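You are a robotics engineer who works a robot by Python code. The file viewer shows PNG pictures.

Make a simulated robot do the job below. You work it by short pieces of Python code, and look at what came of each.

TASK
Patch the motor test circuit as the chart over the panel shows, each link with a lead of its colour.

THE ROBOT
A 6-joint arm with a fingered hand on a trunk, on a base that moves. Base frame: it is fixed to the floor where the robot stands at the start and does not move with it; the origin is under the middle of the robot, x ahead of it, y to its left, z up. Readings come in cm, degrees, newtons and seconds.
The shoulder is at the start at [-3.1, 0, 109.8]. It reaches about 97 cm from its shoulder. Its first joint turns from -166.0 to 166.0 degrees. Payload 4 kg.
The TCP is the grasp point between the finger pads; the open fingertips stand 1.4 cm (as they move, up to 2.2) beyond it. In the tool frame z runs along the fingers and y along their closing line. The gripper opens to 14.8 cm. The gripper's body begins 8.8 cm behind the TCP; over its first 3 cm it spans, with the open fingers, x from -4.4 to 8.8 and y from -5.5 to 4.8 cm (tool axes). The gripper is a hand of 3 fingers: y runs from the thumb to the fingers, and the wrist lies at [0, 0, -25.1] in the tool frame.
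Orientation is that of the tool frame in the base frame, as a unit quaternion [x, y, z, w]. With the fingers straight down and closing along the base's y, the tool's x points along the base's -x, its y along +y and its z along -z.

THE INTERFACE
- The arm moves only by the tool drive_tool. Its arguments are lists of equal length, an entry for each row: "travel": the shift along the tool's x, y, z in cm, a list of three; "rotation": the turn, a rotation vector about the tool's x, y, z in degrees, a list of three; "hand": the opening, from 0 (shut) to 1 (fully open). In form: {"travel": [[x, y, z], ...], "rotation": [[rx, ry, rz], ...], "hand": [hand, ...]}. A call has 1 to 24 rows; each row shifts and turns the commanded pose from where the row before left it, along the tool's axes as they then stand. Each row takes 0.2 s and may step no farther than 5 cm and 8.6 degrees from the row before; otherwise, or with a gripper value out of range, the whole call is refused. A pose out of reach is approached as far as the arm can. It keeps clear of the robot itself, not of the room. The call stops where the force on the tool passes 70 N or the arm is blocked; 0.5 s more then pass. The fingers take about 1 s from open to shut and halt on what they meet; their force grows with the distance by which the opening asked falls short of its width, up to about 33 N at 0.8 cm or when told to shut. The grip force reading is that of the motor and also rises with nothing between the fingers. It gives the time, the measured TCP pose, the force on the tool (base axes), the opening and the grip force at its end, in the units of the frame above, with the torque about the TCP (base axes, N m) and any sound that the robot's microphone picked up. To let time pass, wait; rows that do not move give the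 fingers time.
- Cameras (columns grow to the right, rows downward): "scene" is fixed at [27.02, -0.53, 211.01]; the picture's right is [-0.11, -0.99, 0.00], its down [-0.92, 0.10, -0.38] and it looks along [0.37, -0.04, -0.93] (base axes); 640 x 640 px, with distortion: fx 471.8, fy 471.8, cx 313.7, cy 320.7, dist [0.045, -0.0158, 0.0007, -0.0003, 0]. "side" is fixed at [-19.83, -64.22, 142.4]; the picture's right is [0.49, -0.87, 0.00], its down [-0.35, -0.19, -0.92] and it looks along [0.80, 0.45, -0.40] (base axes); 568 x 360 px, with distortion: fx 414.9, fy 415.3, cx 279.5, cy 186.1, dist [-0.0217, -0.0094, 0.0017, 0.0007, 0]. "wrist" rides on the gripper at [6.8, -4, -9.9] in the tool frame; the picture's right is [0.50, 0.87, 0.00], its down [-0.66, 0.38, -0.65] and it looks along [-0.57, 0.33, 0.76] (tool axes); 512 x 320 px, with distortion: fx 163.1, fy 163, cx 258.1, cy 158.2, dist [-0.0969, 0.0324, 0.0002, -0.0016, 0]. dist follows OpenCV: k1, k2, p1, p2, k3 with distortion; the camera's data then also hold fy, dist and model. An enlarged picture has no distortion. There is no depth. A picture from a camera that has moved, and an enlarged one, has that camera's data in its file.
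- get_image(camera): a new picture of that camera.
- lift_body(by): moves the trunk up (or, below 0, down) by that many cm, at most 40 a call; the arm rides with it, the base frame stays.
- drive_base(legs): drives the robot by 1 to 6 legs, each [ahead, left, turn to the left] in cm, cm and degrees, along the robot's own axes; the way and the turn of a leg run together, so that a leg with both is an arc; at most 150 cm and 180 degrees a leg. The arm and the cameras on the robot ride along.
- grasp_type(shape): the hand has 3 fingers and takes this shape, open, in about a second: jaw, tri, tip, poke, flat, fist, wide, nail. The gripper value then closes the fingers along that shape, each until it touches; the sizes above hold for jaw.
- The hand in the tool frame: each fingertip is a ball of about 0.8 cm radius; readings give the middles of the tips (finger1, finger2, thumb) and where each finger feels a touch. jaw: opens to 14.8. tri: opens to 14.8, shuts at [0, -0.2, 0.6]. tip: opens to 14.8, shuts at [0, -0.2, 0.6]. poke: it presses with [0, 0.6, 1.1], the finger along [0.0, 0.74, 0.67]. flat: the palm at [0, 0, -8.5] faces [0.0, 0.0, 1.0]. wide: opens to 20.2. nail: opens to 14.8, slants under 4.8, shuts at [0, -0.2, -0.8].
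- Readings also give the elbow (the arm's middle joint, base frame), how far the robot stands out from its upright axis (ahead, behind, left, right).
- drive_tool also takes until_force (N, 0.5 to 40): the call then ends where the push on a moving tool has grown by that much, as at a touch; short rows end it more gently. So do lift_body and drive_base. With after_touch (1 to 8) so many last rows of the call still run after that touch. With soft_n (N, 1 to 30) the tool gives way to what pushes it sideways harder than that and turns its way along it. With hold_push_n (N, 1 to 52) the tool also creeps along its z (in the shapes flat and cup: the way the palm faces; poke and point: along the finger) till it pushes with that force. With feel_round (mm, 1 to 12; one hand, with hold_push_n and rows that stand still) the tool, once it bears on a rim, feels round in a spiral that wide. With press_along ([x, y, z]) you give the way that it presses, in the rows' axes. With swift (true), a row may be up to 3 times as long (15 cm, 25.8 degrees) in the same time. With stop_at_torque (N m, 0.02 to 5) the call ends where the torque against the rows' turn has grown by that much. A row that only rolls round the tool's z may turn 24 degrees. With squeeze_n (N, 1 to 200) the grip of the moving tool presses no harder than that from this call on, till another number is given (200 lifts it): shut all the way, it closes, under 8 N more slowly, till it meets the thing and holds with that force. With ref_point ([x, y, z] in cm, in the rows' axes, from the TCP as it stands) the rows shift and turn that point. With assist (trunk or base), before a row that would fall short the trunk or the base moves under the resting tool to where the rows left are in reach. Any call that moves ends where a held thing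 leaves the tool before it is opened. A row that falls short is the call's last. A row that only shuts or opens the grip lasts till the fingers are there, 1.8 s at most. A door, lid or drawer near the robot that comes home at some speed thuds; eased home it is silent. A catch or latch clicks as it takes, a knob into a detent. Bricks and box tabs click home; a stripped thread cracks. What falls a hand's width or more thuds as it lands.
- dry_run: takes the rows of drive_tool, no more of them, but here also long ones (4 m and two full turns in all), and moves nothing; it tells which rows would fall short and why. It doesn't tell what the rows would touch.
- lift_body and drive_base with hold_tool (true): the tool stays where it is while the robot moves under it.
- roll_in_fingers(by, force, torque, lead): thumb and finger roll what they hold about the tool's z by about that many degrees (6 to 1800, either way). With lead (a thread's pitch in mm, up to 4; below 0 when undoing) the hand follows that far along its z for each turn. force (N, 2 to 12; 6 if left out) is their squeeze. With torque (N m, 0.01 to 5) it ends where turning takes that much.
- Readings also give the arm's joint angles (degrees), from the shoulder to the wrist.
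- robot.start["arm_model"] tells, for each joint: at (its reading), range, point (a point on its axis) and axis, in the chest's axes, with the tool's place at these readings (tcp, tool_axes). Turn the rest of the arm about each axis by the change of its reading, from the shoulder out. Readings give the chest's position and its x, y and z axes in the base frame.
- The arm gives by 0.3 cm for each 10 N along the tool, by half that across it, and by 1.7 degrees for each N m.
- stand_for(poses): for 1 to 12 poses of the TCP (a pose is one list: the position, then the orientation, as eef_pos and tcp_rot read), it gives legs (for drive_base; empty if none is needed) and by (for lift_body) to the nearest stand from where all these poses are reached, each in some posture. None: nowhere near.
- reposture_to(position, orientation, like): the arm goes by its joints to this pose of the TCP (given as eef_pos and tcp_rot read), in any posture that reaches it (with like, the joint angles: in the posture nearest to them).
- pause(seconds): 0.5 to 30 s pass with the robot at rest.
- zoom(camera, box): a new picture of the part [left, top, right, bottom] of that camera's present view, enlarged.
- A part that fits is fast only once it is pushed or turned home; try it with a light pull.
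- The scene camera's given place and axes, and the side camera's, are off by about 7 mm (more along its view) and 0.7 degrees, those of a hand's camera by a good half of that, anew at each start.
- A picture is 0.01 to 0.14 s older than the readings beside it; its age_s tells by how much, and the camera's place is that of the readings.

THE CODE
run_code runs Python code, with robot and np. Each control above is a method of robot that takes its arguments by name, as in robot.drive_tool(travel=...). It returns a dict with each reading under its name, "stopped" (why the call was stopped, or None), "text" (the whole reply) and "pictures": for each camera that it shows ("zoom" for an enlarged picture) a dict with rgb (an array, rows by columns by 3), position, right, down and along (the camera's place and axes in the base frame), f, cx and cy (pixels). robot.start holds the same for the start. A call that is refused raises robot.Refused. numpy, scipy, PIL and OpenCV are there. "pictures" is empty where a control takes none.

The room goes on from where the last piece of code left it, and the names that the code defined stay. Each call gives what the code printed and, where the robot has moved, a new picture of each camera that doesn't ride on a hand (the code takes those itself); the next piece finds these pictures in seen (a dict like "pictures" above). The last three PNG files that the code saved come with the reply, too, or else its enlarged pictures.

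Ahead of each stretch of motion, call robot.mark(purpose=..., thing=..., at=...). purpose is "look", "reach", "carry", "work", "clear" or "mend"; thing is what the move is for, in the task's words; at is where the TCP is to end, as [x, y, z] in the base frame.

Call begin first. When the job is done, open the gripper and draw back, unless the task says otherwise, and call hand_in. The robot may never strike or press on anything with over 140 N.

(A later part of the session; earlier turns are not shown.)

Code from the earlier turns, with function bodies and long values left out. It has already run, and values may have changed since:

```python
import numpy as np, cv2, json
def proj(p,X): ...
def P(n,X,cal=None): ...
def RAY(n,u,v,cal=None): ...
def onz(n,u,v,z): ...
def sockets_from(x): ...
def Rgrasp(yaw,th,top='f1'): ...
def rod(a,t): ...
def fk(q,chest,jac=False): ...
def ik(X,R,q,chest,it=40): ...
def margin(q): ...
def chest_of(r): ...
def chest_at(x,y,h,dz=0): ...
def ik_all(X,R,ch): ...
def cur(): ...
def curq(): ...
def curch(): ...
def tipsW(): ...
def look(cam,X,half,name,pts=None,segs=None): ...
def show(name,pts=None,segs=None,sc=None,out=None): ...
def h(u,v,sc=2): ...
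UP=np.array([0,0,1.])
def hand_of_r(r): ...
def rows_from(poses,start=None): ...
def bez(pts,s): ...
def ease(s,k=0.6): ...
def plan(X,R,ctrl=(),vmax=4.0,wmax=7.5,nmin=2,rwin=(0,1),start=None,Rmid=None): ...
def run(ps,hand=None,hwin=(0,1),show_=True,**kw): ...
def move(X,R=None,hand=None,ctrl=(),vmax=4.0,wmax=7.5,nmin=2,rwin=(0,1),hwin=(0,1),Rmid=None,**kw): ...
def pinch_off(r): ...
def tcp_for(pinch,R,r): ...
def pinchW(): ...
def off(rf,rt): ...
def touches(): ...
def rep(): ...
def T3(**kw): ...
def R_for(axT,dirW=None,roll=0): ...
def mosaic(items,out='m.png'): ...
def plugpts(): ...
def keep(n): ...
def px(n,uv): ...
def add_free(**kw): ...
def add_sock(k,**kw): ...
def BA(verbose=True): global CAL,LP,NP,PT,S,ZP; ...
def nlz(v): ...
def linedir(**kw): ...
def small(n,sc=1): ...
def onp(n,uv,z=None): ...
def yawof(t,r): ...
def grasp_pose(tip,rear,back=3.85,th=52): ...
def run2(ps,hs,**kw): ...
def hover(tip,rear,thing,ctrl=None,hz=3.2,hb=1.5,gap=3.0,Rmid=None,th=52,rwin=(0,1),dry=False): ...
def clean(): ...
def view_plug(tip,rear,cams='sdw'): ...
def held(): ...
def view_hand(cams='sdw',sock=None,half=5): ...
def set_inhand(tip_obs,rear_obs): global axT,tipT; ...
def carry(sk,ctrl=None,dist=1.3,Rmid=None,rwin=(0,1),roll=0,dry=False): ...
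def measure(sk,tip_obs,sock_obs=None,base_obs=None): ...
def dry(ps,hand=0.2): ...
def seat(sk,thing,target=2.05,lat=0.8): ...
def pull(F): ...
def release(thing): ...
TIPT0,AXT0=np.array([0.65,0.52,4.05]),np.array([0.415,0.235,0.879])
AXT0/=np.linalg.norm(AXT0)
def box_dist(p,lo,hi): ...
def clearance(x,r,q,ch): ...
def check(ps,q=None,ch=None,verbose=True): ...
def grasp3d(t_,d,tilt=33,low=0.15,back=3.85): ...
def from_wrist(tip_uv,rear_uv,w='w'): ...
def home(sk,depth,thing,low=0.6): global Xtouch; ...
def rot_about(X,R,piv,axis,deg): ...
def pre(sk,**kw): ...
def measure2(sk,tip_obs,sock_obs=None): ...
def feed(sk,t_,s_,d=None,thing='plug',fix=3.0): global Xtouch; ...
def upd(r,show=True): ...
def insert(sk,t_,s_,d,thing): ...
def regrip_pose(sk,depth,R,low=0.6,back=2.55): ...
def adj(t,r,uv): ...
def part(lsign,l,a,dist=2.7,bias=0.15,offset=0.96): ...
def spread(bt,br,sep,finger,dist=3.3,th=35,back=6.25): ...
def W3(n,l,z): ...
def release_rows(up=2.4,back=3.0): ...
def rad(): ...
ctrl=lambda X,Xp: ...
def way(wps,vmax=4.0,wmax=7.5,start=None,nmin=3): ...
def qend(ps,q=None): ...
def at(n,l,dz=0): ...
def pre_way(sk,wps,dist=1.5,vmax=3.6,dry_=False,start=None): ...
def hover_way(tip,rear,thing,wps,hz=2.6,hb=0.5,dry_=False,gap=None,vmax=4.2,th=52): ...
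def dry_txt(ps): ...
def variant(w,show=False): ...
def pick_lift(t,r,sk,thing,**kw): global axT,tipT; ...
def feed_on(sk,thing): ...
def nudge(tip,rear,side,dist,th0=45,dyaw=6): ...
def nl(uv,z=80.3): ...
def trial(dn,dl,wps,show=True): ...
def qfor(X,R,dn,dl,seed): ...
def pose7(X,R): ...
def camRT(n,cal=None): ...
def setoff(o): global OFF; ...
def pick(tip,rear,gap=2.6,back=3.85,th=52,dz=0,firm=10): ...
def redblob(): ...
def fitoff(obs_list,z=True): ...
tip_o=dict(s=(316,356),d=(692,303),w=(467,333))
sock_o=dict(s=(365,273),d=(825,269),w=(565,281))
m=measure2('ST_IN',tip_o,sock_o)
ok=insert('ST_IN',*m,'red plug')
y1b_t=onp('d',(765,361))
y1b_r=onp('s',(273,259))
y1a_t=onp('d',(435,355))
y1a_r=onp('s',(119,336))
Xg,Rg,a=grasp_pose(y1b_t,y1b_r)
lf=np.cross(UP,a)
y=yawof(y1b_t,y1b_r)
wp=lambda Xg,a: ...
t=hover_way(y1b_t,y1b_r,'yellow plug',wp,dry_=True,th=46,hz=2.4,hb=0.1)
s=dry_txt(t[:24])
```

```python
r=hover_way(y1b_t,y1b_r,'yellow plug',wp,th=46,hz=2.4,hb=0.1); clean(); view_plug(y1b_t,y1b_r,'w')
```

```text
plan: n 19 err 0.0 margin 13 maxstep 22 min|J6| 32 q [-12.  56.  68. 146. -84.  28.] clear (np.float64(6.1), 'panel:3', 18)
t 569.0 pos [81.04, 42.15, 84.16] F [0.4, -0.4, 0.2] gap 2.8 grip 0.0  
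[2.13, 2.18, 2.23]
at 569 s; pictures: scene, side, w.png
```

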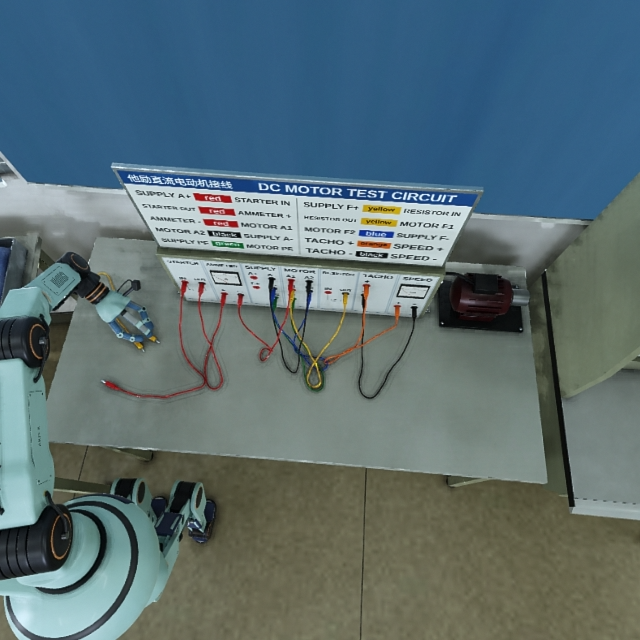

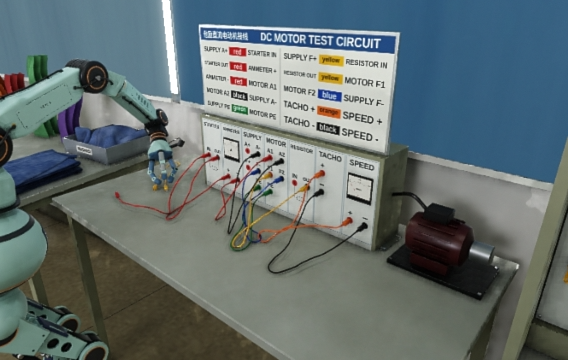

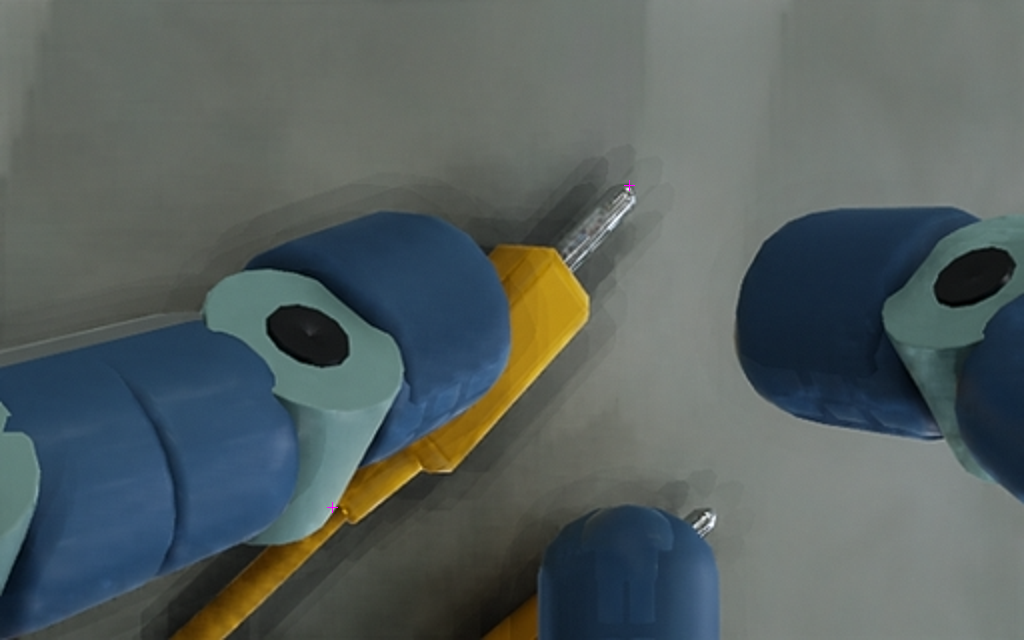

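```python
sh=nudge(y1b_t,y1b_r,+1,2.6,th0=46)
clean(); view_plug(y1b_t+sh,y1b_r+sh,'sw')
```

```text
plan: n 9 err 0.0 margin 18 maxstep 2 min|J6| 83 q [-12.  63.  61. 140. -88.  24.] clear (np.float64(4.5), 'table:2', 8)
t 570.8 pos [82.92, 40.54, 82.43] F [0.1, 0.2, -0.3] gap 2.71 grip 0.0  
tipsW [[81.8, 39.07, 83.68], [81.49, 41.8, 81.22], [84.62, 39.55, 81.22]]
touchW [None, None, None]
at 571 s; pictures: scene, side, s.png, w.png
```

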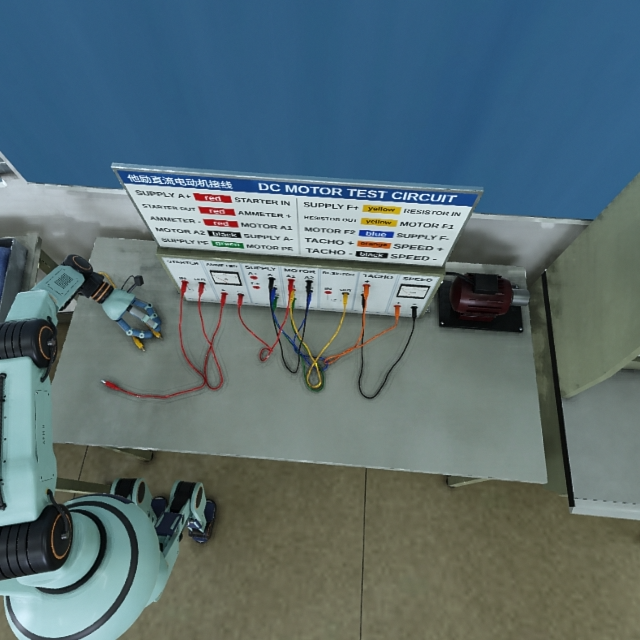

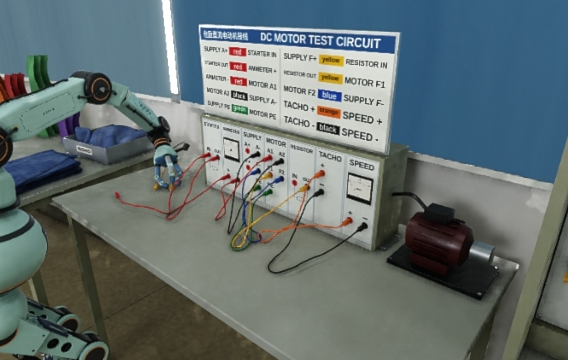

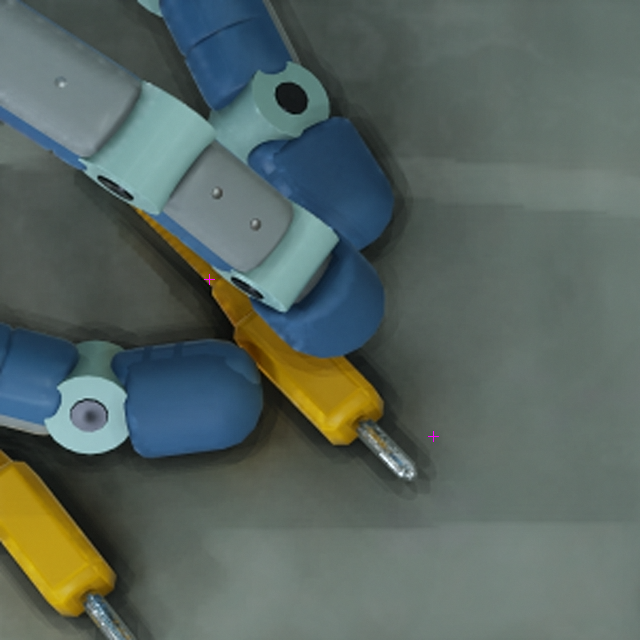

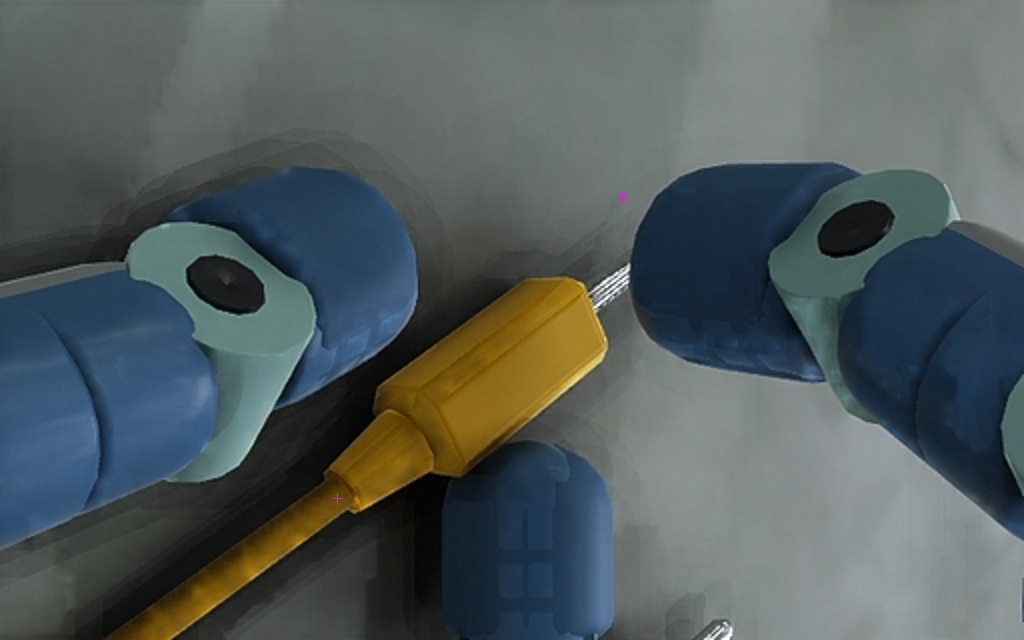

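```python
y1b_t=onp('s',(414,477)); y1b_r=onp('w',(342,492)); print(nlz(y1b_t).round(2),nlz(y1b_r).round(2),np.linalg.norm(y1b_t-y1b_r),yawof(y1b_t,y1b_r), 'scene rear',nlz(onp('s',(222,280))).round(2), 'wrist pin base',nlz(onp('w',(590,300))).round(2),'scene pin base',nlz(onp('s',(362,425))).round(2))
Xg,Rg,a=grasp_pose(y1b_t,y1b_r)
wp=lambda Xp:[(Xg+UP*4,Rg),(W3(69,52,98),Rgrasp(-100,55)),(W3(70,38,104),Rgrasp(-45,58)),(Xp-NP*5.5+UP*4+LP*2,Rgrasp(-14,57)),(Xp-NP*2.3+UP*0.6+LP*0.3,None)]
tipT,axT=TIPT0.copy(),AXT0.copy()
t=pre_way('SF+',wp,dry_=True,start=(Xg,Rg)); s=dry_txt(([(Xg,Rg)]+t[1::2])[:24]); print(s)
```

```text
[70.35 52.86 80.73] [73.92 57.41 80.73] 5.7782197909824315 -139.28900392343456 scene rear [73.96 57.26 80.73] wrist pin base [71.2  54.09 80.73] scene pin base [71.29 54.04 80.73]
plan: n 25 err 0.0 margin 14 maxstep 28 min|J6| 26 q [ 42.  38. 105. -59. -46.  93.] clear (np.float64(3.9), 'panel:3', 1)
every row is in reach
at 571 s; pictures: scene, side
```

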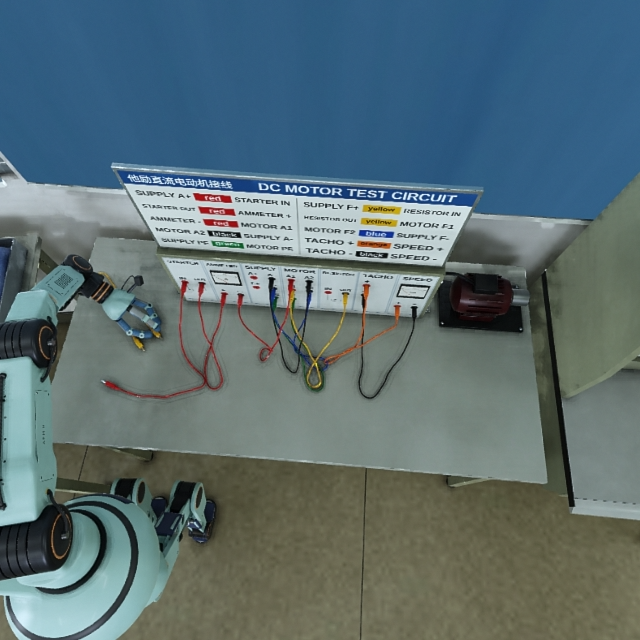

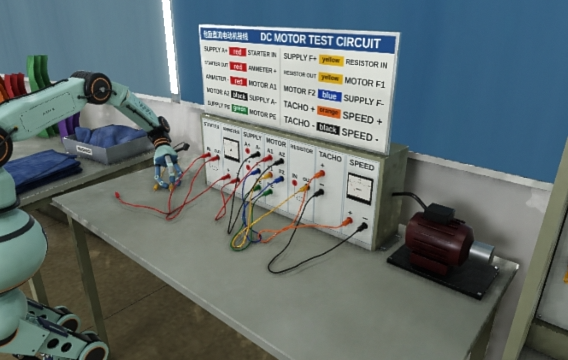

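```python
y1b_t=y1b_r+(y1b_t-y1b_r)/np.linalg.norm(y1b_t-y1b_r)*5.65
Xg,Rg,a=grasp_pose(y1b_t,y1b_r)
if pick_lift(y1b_t,y1b_r,'SF+','yellow plug',firm=17,gap=2.7):
    pre_way('SF+',wp); clean(); view_hand('sdw',sock='SF+')
```

```text
t 572.2 pos [82.34, 40.63, 82.29] F [-0.1, 0.5, 0.2] gap 2.72 grip 0.1  
t 573.8 pos [82.39, 40.69, 81.67] F [0.5, -1.5, 6.3] gap 1.07 grip 2.9  
tipsW [[81.86, 40.27, 81.86], [81.34, 41.59, 80.97], [83.11, 39.88, 80.82]]
touchW [[81.83, 40.23, 81.2], [81.89, 41.1, 80.93], [82.76, 39.91, 80.3]]
t 574.4 pos [82.35, 40.72, 81.7] F [0.5, -1.4, 6.0] gap 0.87 grip 16.8  
tipsW [[81.93, 40.25, 81.95], [81.47, 41.49, 80.94], [83.0, 39.92, 80.88]]
touchW [[81.35, 39.96, 81.17], [81.83, 41.02, 80.93], [82.63, 40.28, 80.99]]
err [-0.02  0.05  0.02]
picked True [-1.01 -1.07]
plan: n 25 err 0.0 margin 14 maxstep 28 min|J6| 27 q [ 42.  38. 105. -59. -46.  93.] clear (np.float64(3.9), 'panel:3', 1)
t 580.6 pos [81.62, 10.48, 93.95] F [-0.1, -0.2, -0.3] gap 0.92 grip 12.4  
gap 0.92 grip 12.4
at 581 s; pictures: scene, side, s.png, d.png, w.png
```

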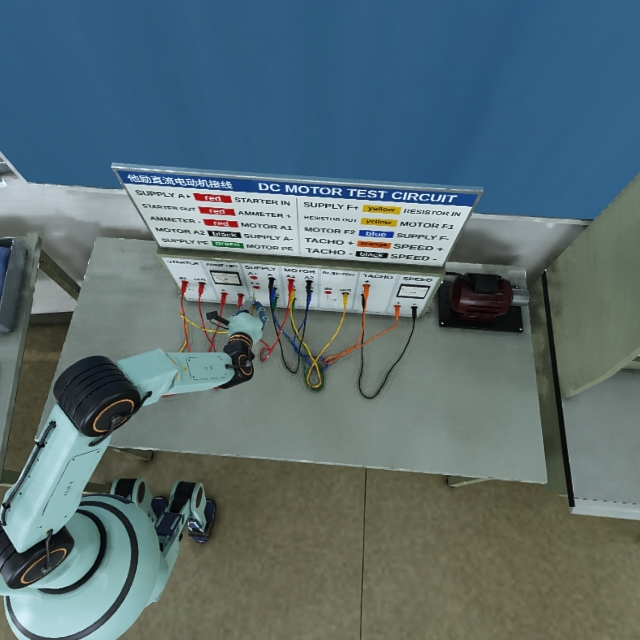

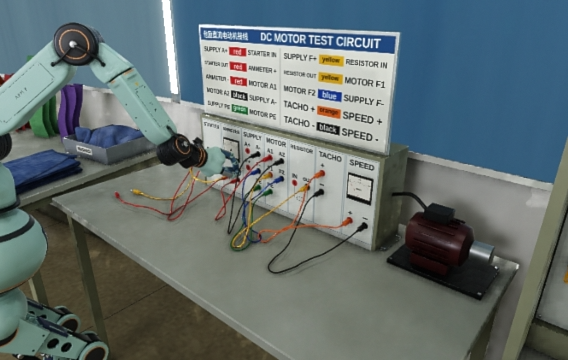

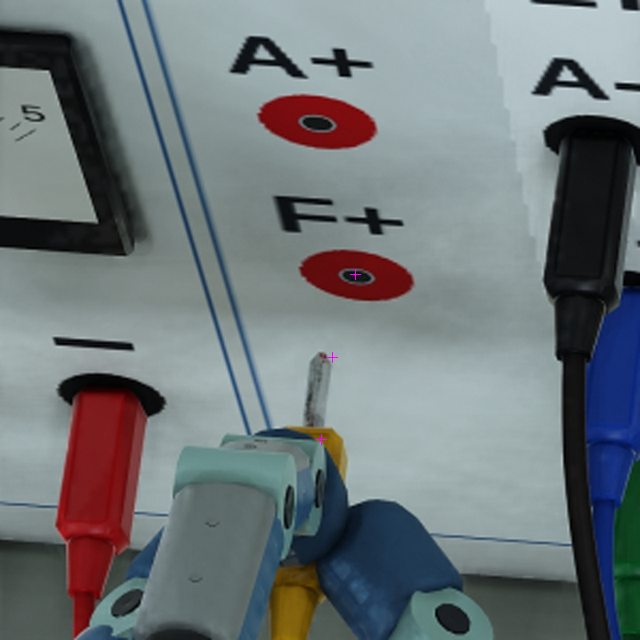

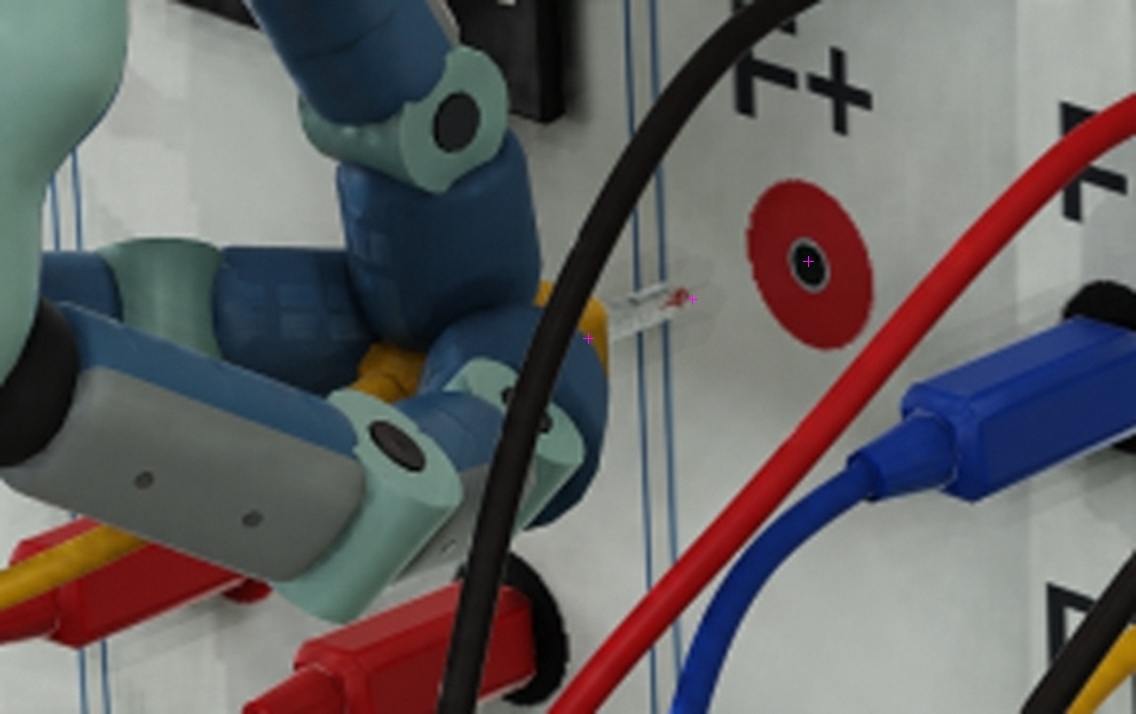

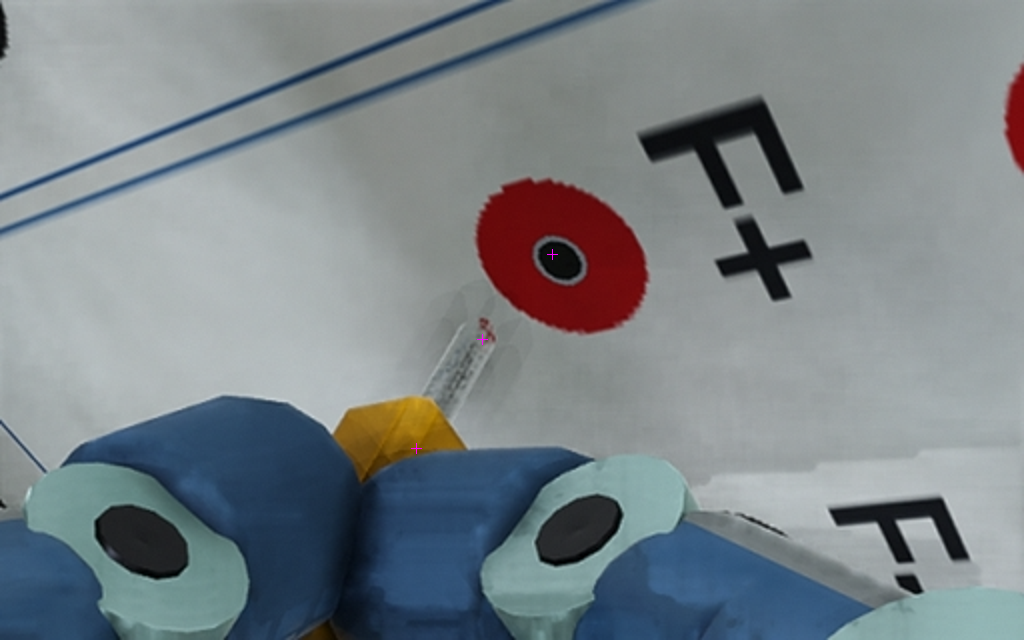

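```python
tip_o=dict(s=(322,352),d=(690,293),w=(487,320)); sock_o=dict(s=(357,276),d=(809,265),w=(560,260))
fitoff([tip_o,sock_o])
m=measure2('SF+',tip_o,sock_o)
ok=insert('SF+',*m,'yellow plug'); print(ok)
if ok: release('yellow plug in SUPPLY F+')
clean(); look('scene',W3(64,50,84),18,'s'); look('side',W3(64,52,84),20,'d'); look('wrist',S['SF+']-NP*2,7,'w')
```

```text
OFF [0.03 0.18 0.03]
tip-sock [-1.49  0.4  -0.  ] res [0.03 0.02 0.  ] [0. 0. 0.] dev [-0.02 -0.02 -0.03] behind 3.84 dir(l,z) [ 1.2 -0.7]
feed: depth [ 1.01 -0.15  0.06] F [-5.5  0.2  1.7] stop False gap 0.91 tips [[-2.76, -0.12, 1.04], [-2.82, -1.27, 0.48], [-2.88, 0.83, 0.36]]
regrip shift [-0.24  0.17 -0.94]
t 586.8 pos [84.1, 9.75, 92.97] F [0.7, -0.3, -0.7] gap 2.49 grip 0.0  
t 588.4 pos [84.3, 9.73, 93.09] F [1.9, -0.1, 2.9] gap 1.27 grip 24.0  
tips [[-1.71, 0.14, 1.13], [-2.72, -1.08, -0.49], [-2.64, 1.18, -0.51]]
t 590.0 pos [84.96, 9.41, 93.2] F [-9.4, 3.6, 4.3] gap 1.3 grip 24.2 ['heard: snap'] 
depth [ 1.64 -0.19 -0.04] F [-9.9  1.7  4.3]
t 591.7 pos [84.92, 9.59, 93.14] F [3.0, -0.4, 2.3] gap 1.27 grip 23.9  
pull depth [ 1.57 -0.02 -0.1 ] F [3.  0.2 2.3]
True
t 593.8 pos [81.9, 10.03, 95.52] F [0.0, -0.3, -0.4] gap 2.58 grip 0.1
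at 594 s; pictures: scene, side, s.png, d.png, w.png
```

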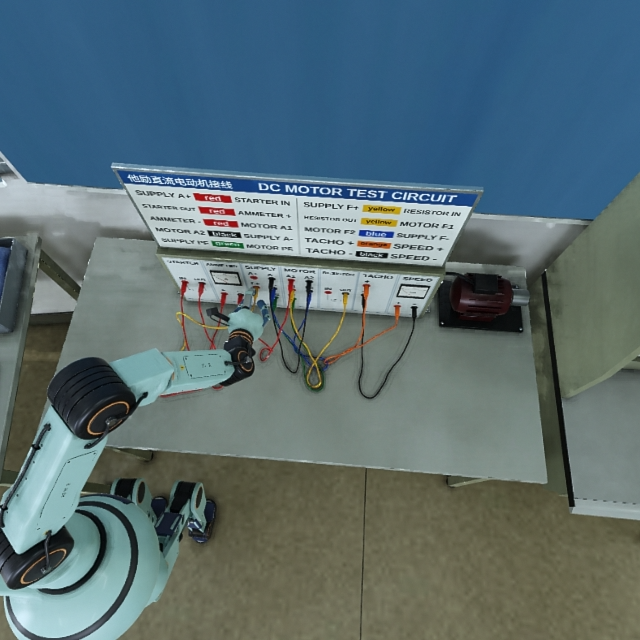

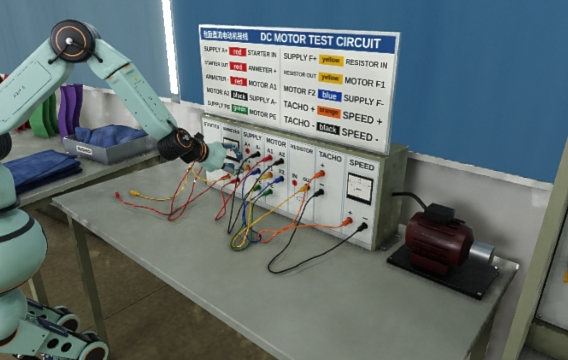

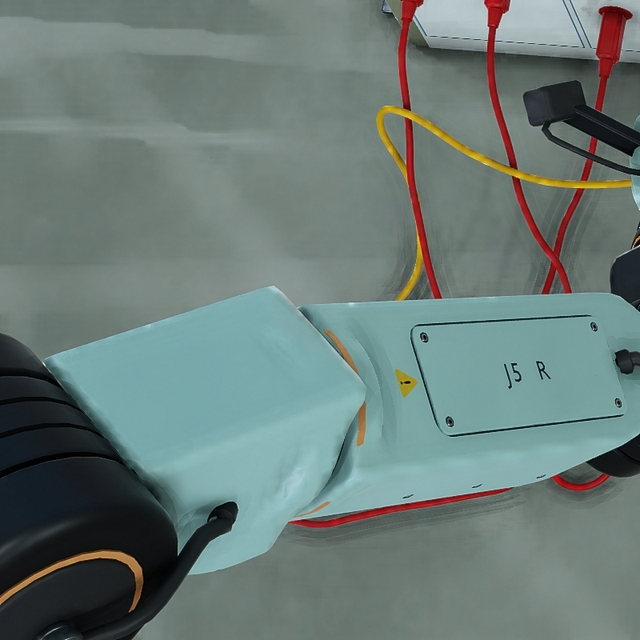

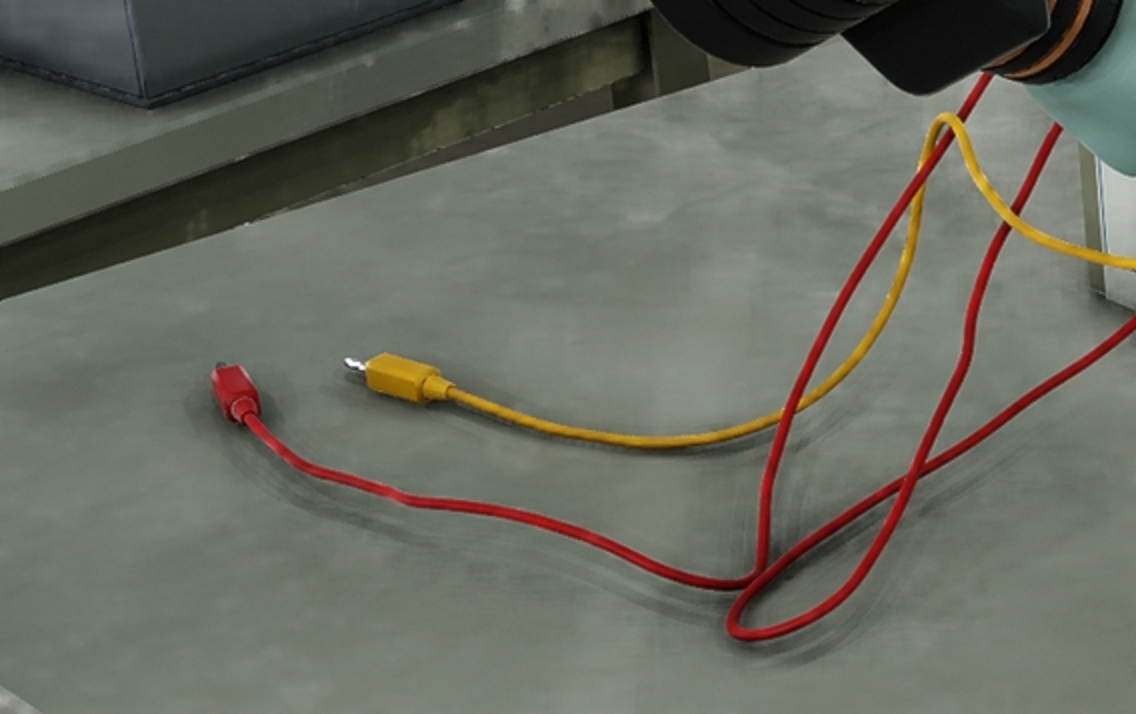

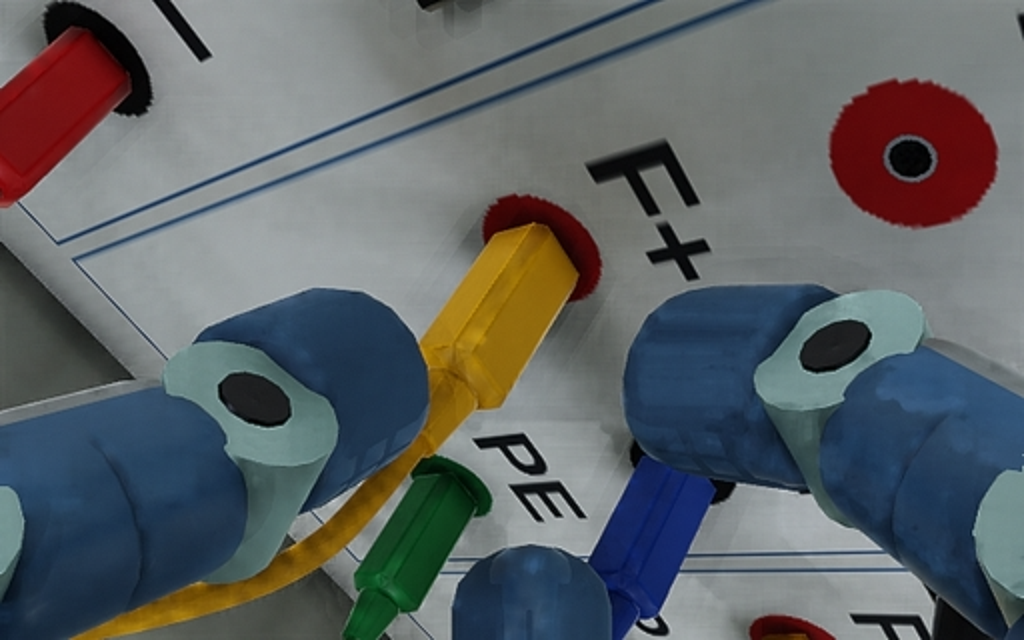

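```python
print('red cord',[nlz(onp('d',p,80.6)).round(1) for p in [(245,412),(290,458),(340,479),(400,496)]])
clean(); look('side',onp('d',(330,385)),9,'d')
```

```text
red cord [array([55.5, 63.1, 80.6]), array([54.5, 58.3, 80.6]), array([54.8, 55.4, 80.6]), array([55.5, 52.6, 80.6])]
at 594 s; pictures: d.png
```

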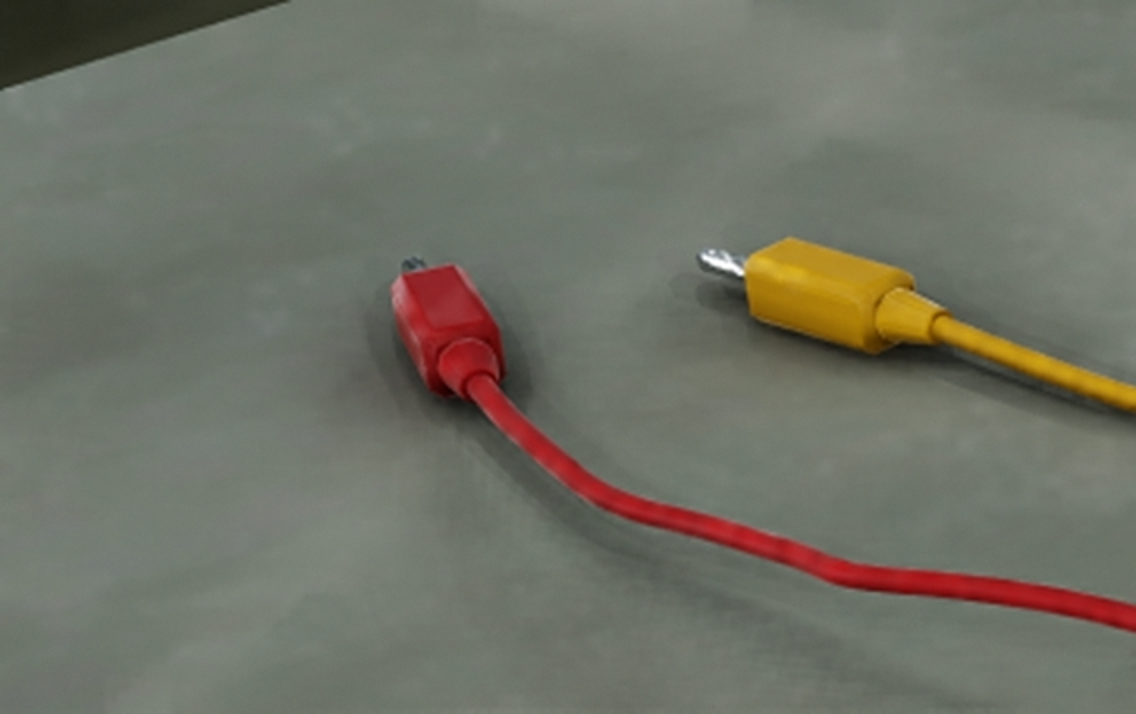

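```python
y1a_t,y1a_r=onp('d',(699,258)),onp('d',(940,326)); print(nlz(y1a_t).round(2),nlz(y1a_r).round(2),np.linalg.norm(y1a_t-y1a_r),yawof(y1a_t,y1a_r))
y=yawof(y1a_t,y1a_r)
wp=lambda Xg,a:[(W3(73,29,101),Rgrasp(0,57)),(W3(66,48,100),Rgrasp(45,54)),(Xg+UP*7-a*1.0,Rgrasp(y-6,52))]
t=hover_way(y1a_t,y1a_r,'second yellow plug',wp,dry_=True); s=dry_txt(t[:24]); print(s)
if s.startswith('every') and check(t):
    hover_way(y1a_t,y1a_r,'second yellow plug',wp); clean(); view_plug(y1a_t,y1a_r,'sw')
```

```text
[60.17 64.11 80.73] [61.29 58.75 80.73] 5.483474755699618 90.55471252500105
plan: n 17 err 0.0 margin 32 maxstep 10 min|J6| 45 q [  22.   44.  103. -132.  -70.   80.] clear (np.float64(6.3), 'table:2', 16)
every row is in reach
plan: n 17 err 0.0 margin 32 maxstep 10 min|J6| 45 q [  22.   44.  103. -132.  -70.   80.] clear (np.float64(6.3), 'table:2', 16)
plan: n 17 err 0.0 margin 32 maxstep 10 min|J6| 45 q [  22.   44.  103. -132.  -70.   80.] clear (np.float64(6.3), 'table:2', 16)
t 597.6 pos [71.52, 46.93, 84.12] F [-0.3, -0.5, -0.8] gap 2.59 grip 0.0  
[2.09, 2.2, 2.21]
at 598 s; pictures: scene, side, s.png, w.png
```

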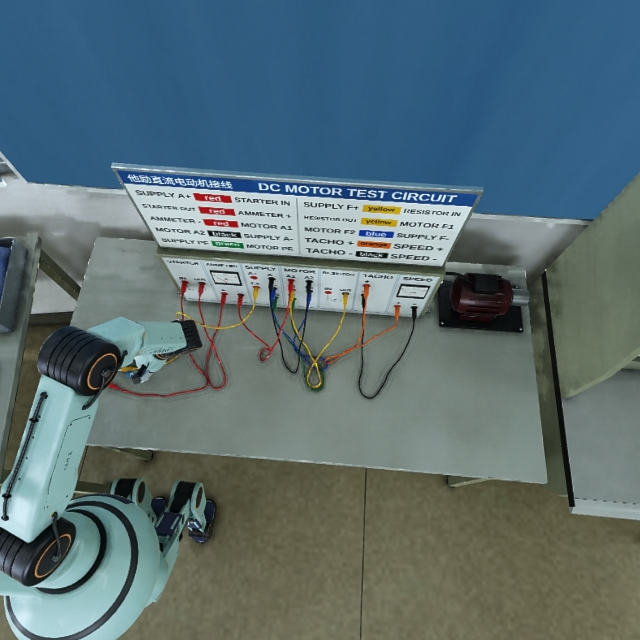

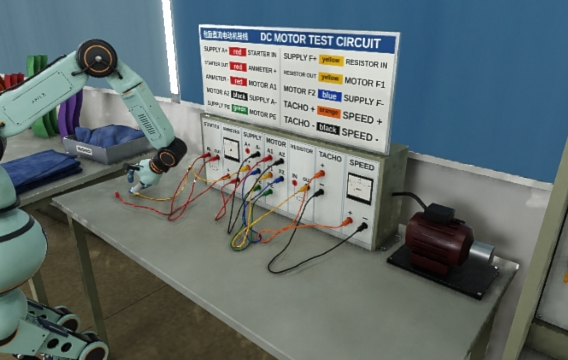

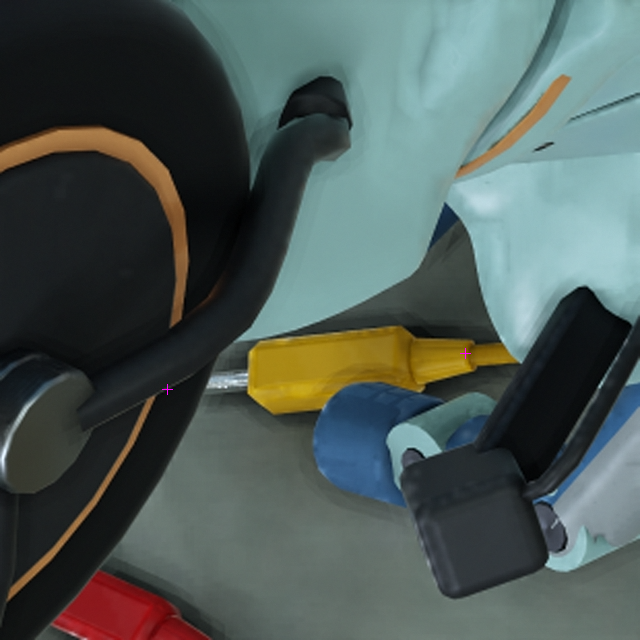

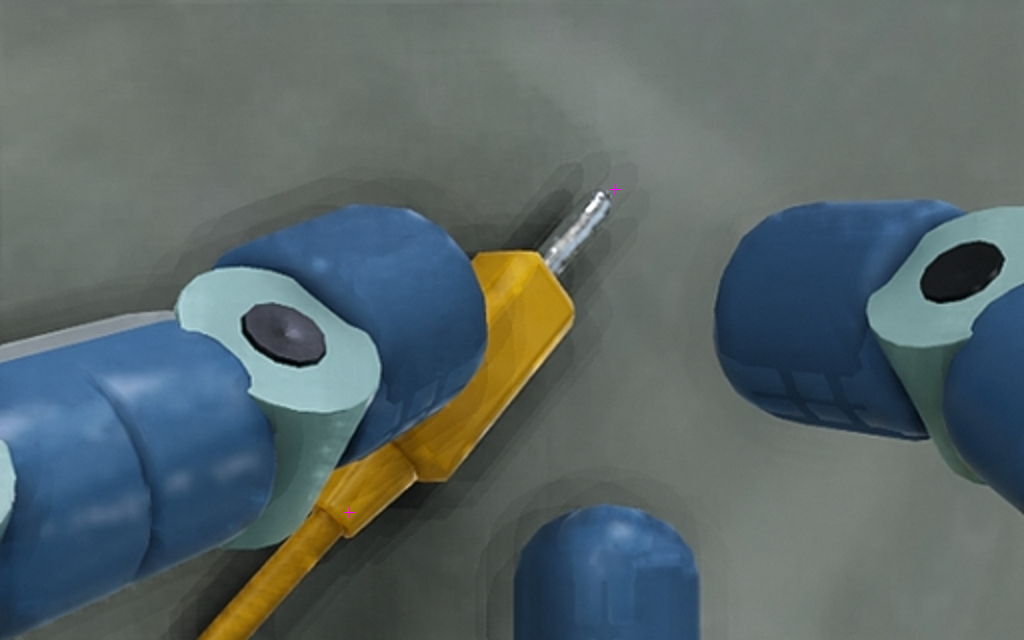

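```python
y1a_t,y1a_r=onp('w',(605,193)),onp('w',(331,522)); print(nlz(y1a_t).round(2),nlz(y1a_r).round(2),np.linalg.norm(y1a_t-y1a_r),yawof(y1a_t,y1a_r))
Xg,Rg,a=grasp_pose(y1a_t,y1a_r)
wp=lambda Xp:[(Xg+UP*4,Rg),(W3(62,57,99),Rgrasp(66,54)),(W3(68,36,110),Rgrasp(25,58)),(W3(72,12,106),Rgrasp(-5,58)),(Xp-NP*5+UP*4-LP*0.2,None),(Xp-NP*2.2+UP*0.6,None)]
tipT,axT=TIPT0.copy(),AXT0.copy()
t=pre_way('R_IN',wp,dry_=True,start=(Xg,Rg)); s=dry_txt(([(Xg,Rg)]+t[1::2])[:24]); print(s)
if s.startswith('every') and check(t) and pick_lift(y1a_t,y1a_r,'R_IN','second yellow plug',firm=17,gap=2.7):
    pre_way('R_IN',wp); clean(); view_hand('sdw',sock='R_IN')
```

```text
[60.12 63.93 80.73] [61.24 58.5  80.73] 5.543968219112222 90.41235485538907
plan: n 29 err 0.0 margin 31 maxstep 5 min|J6| 50 q [ 55.  57.  65. -89. -50. 124.] clear (np.float64(4.4), 'table:2', 0)
every row is in reach
plan: n 29 err 0.0 margin 31 maxstep 5 min|J6| 50 q [ 55.  57.  65. -89. -50. 124.] clear (np.float64(4.4), 'table:2', 0)
t 598.6 pos [71.33, 47.13, 82.35] F [-0.6, -0.6, -0.4] gap 2.59 grip 0.1  
t 600.2 pos [71.51, 47.07, 81.63] F [-0.9, 1.2, 6.8] gap 1.1 grip 3.3  
tipsW [[71.46, 47.8, 81.85], [72.89, 47.17, 80.84], [70.45, 47.11, 80.82]]
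touchW [[71.46, 48.1, 81.16], [72.26, 47.19, 80.8], [70.84, 47.3, 80.38]]
t 600.7 pos [71.53, 47.06, 81.66] F [0.2, 1.6, 7.5] gap 0.95 grip 17.1  
tipsW [[71.53, 47.73, 81.77], [72.76, 47.11, 80.98], [70.47, 47.1, 80.85]]
touchW [[71.61, 48.26, 81.12], [72.23, 47.19, 80.94], [71.05, 47.16, 80.94]]
err [-0.11 -0.09 -0.02]
picked True [-0.79 -0.92]
plan: n 29 err 0.0 margin 31 maxstep 5 min|J6| 50 q [ 55.  57.  65. -89. -50. 124.] clear (np.float64(4.4), 'table:2', 0)
t 607.5 pos [78.07, -9.31, 93.92] F [0.3, 0.7, -0.2] gap 0.84 grip 12.1  
gap 0.84 grip 12.1
at 608 s; pictures: scene, side, s.png, d.png, w.png
```

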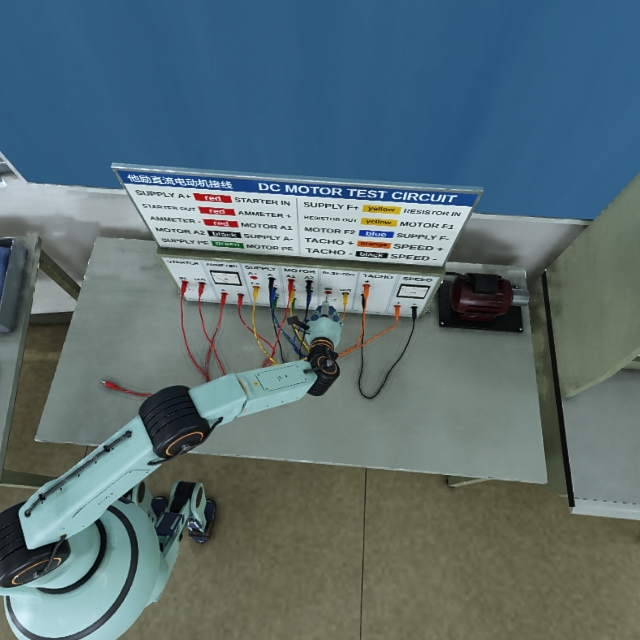

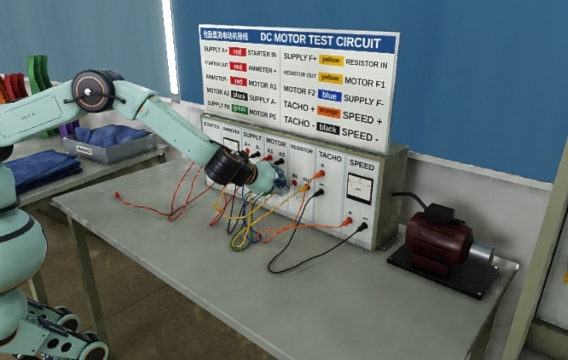

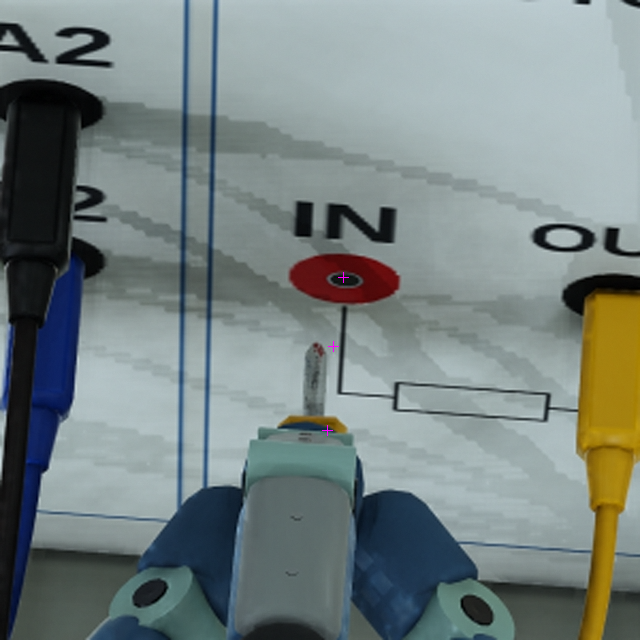

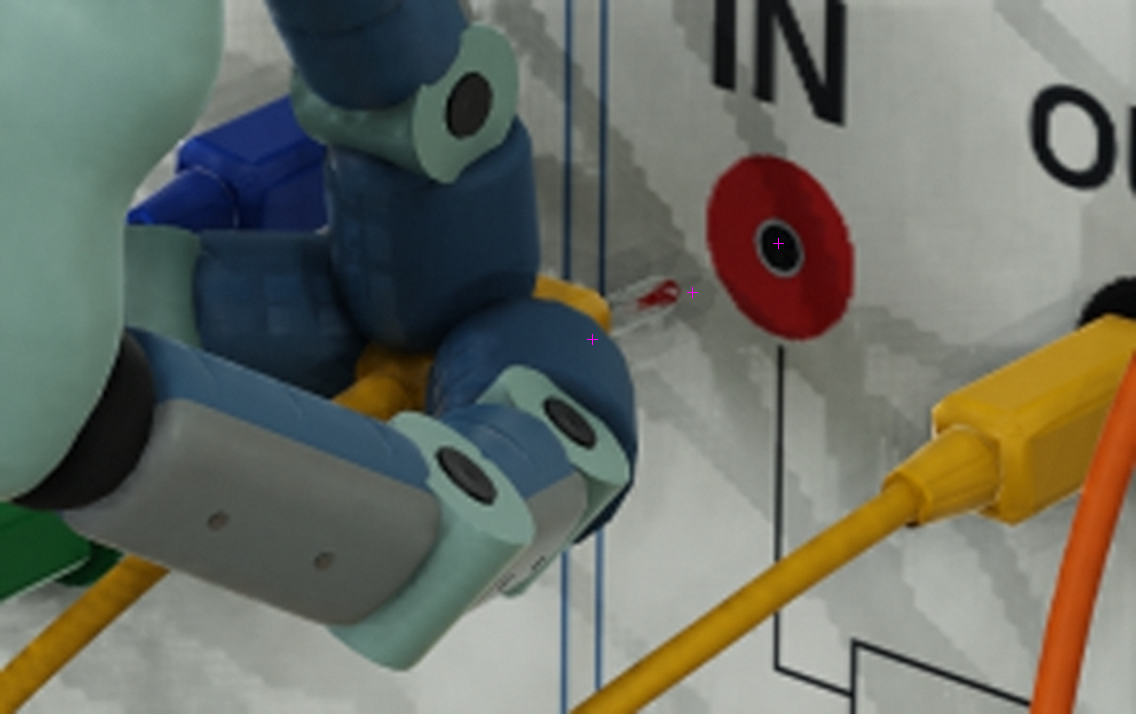

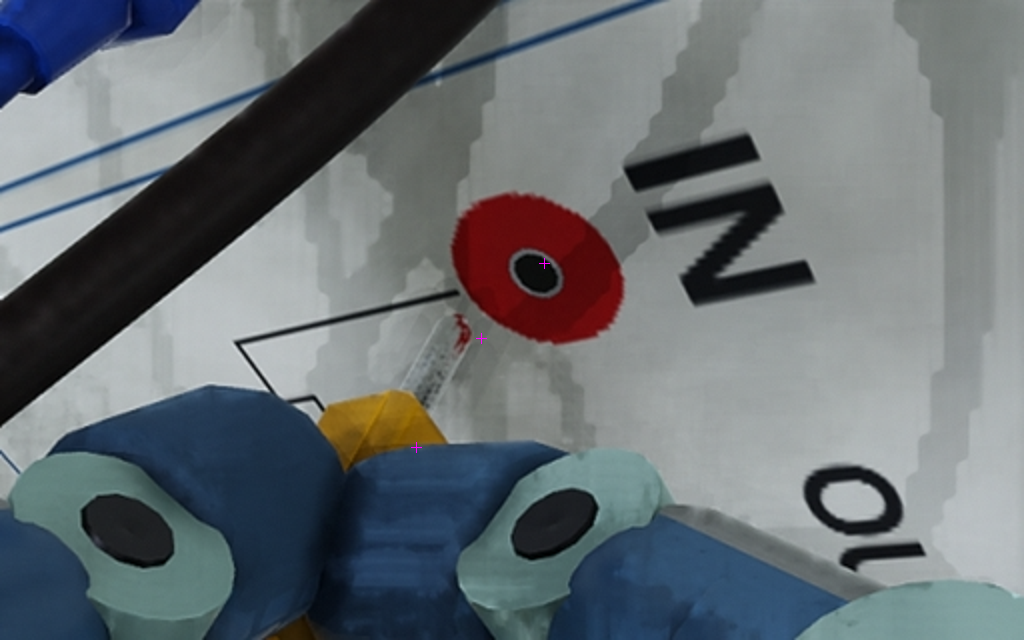

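```python
tip_o=dict(s=(317,342),d=(678,285),w=(461,315)); sock_o=dict(s=(344,280),d=(779,247),w=(536,273))
fitoff([tip_o,sock_o])
m=measure2('R_IN',tip_o,sock_o)
ok=insert('R_IN',*m,'yellow plug'); print(ok)
if ok: release('yellow plug in RESISTOR IN')
clean(); look('scene',W3(56,64,81),8,'s'); look('side',W3(56,64,81),9,'d'); look('wrist',S['R_IN']-NP*2,7,'w')
```

```text
OFF [-0.03  0.18 -0.04]
tip-sock [-1.14  0.4  -0.17] res [0.01 0.01 0.  ] [0.01 0.01 0.01] dev [-0.03 -0.02 -0.02] behind 3.83 dir(l,z) [ 4.  -4.3]
feed: depth [1.09 0.15 0.14] F [-2.4 -0.9  0. ] stop False gap 0.75 tips [[-2.73, 0.26, 1.09], [-2.91, -0.99, 0.46], [-2.67, 1.17, 0.46]]
regrip shift [-0.3  -0.23 -0.92]
t 611.6 pos [79.95, -9.72, 92.95] F [-0.2, -0.3, 0.7] gap 2.58 grip 0.1  
t 613.1 pos [80.02, -9.83, 93.03] F [1.7, 0.1, 2.3] gap 1.05 grip 20.6  
tips [[-2.38, -0.03, 0.9], [-2.94, -1.15, -0.44], [-2.9, 0.92, -0.47]]
t 614.5 pos [80.71, -9.89, 93.24] F [-8.0, 3.7, 2.3] gap 1.0 grip 24.3 ['heard: snap'] 
depth [1.69 0.08 0.06] F [-8.6  2.1  2.3]
t 616.1 pos [80.61, -9.96, 93.18] F [2.0, -0.1, 2.3] gap 0.99 grip 24.7  
pull depth [ 1.61 -0.01  0.  ] F [2.  0.3 2.3]
True
t 619.0 pos [77.65, -9.48, 95.52] F [-0.1, 1.1, -0.8] gap 2.69 grip 0.1
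at 619 s; pictures: scene, side, s.png, d.png, w.png
```

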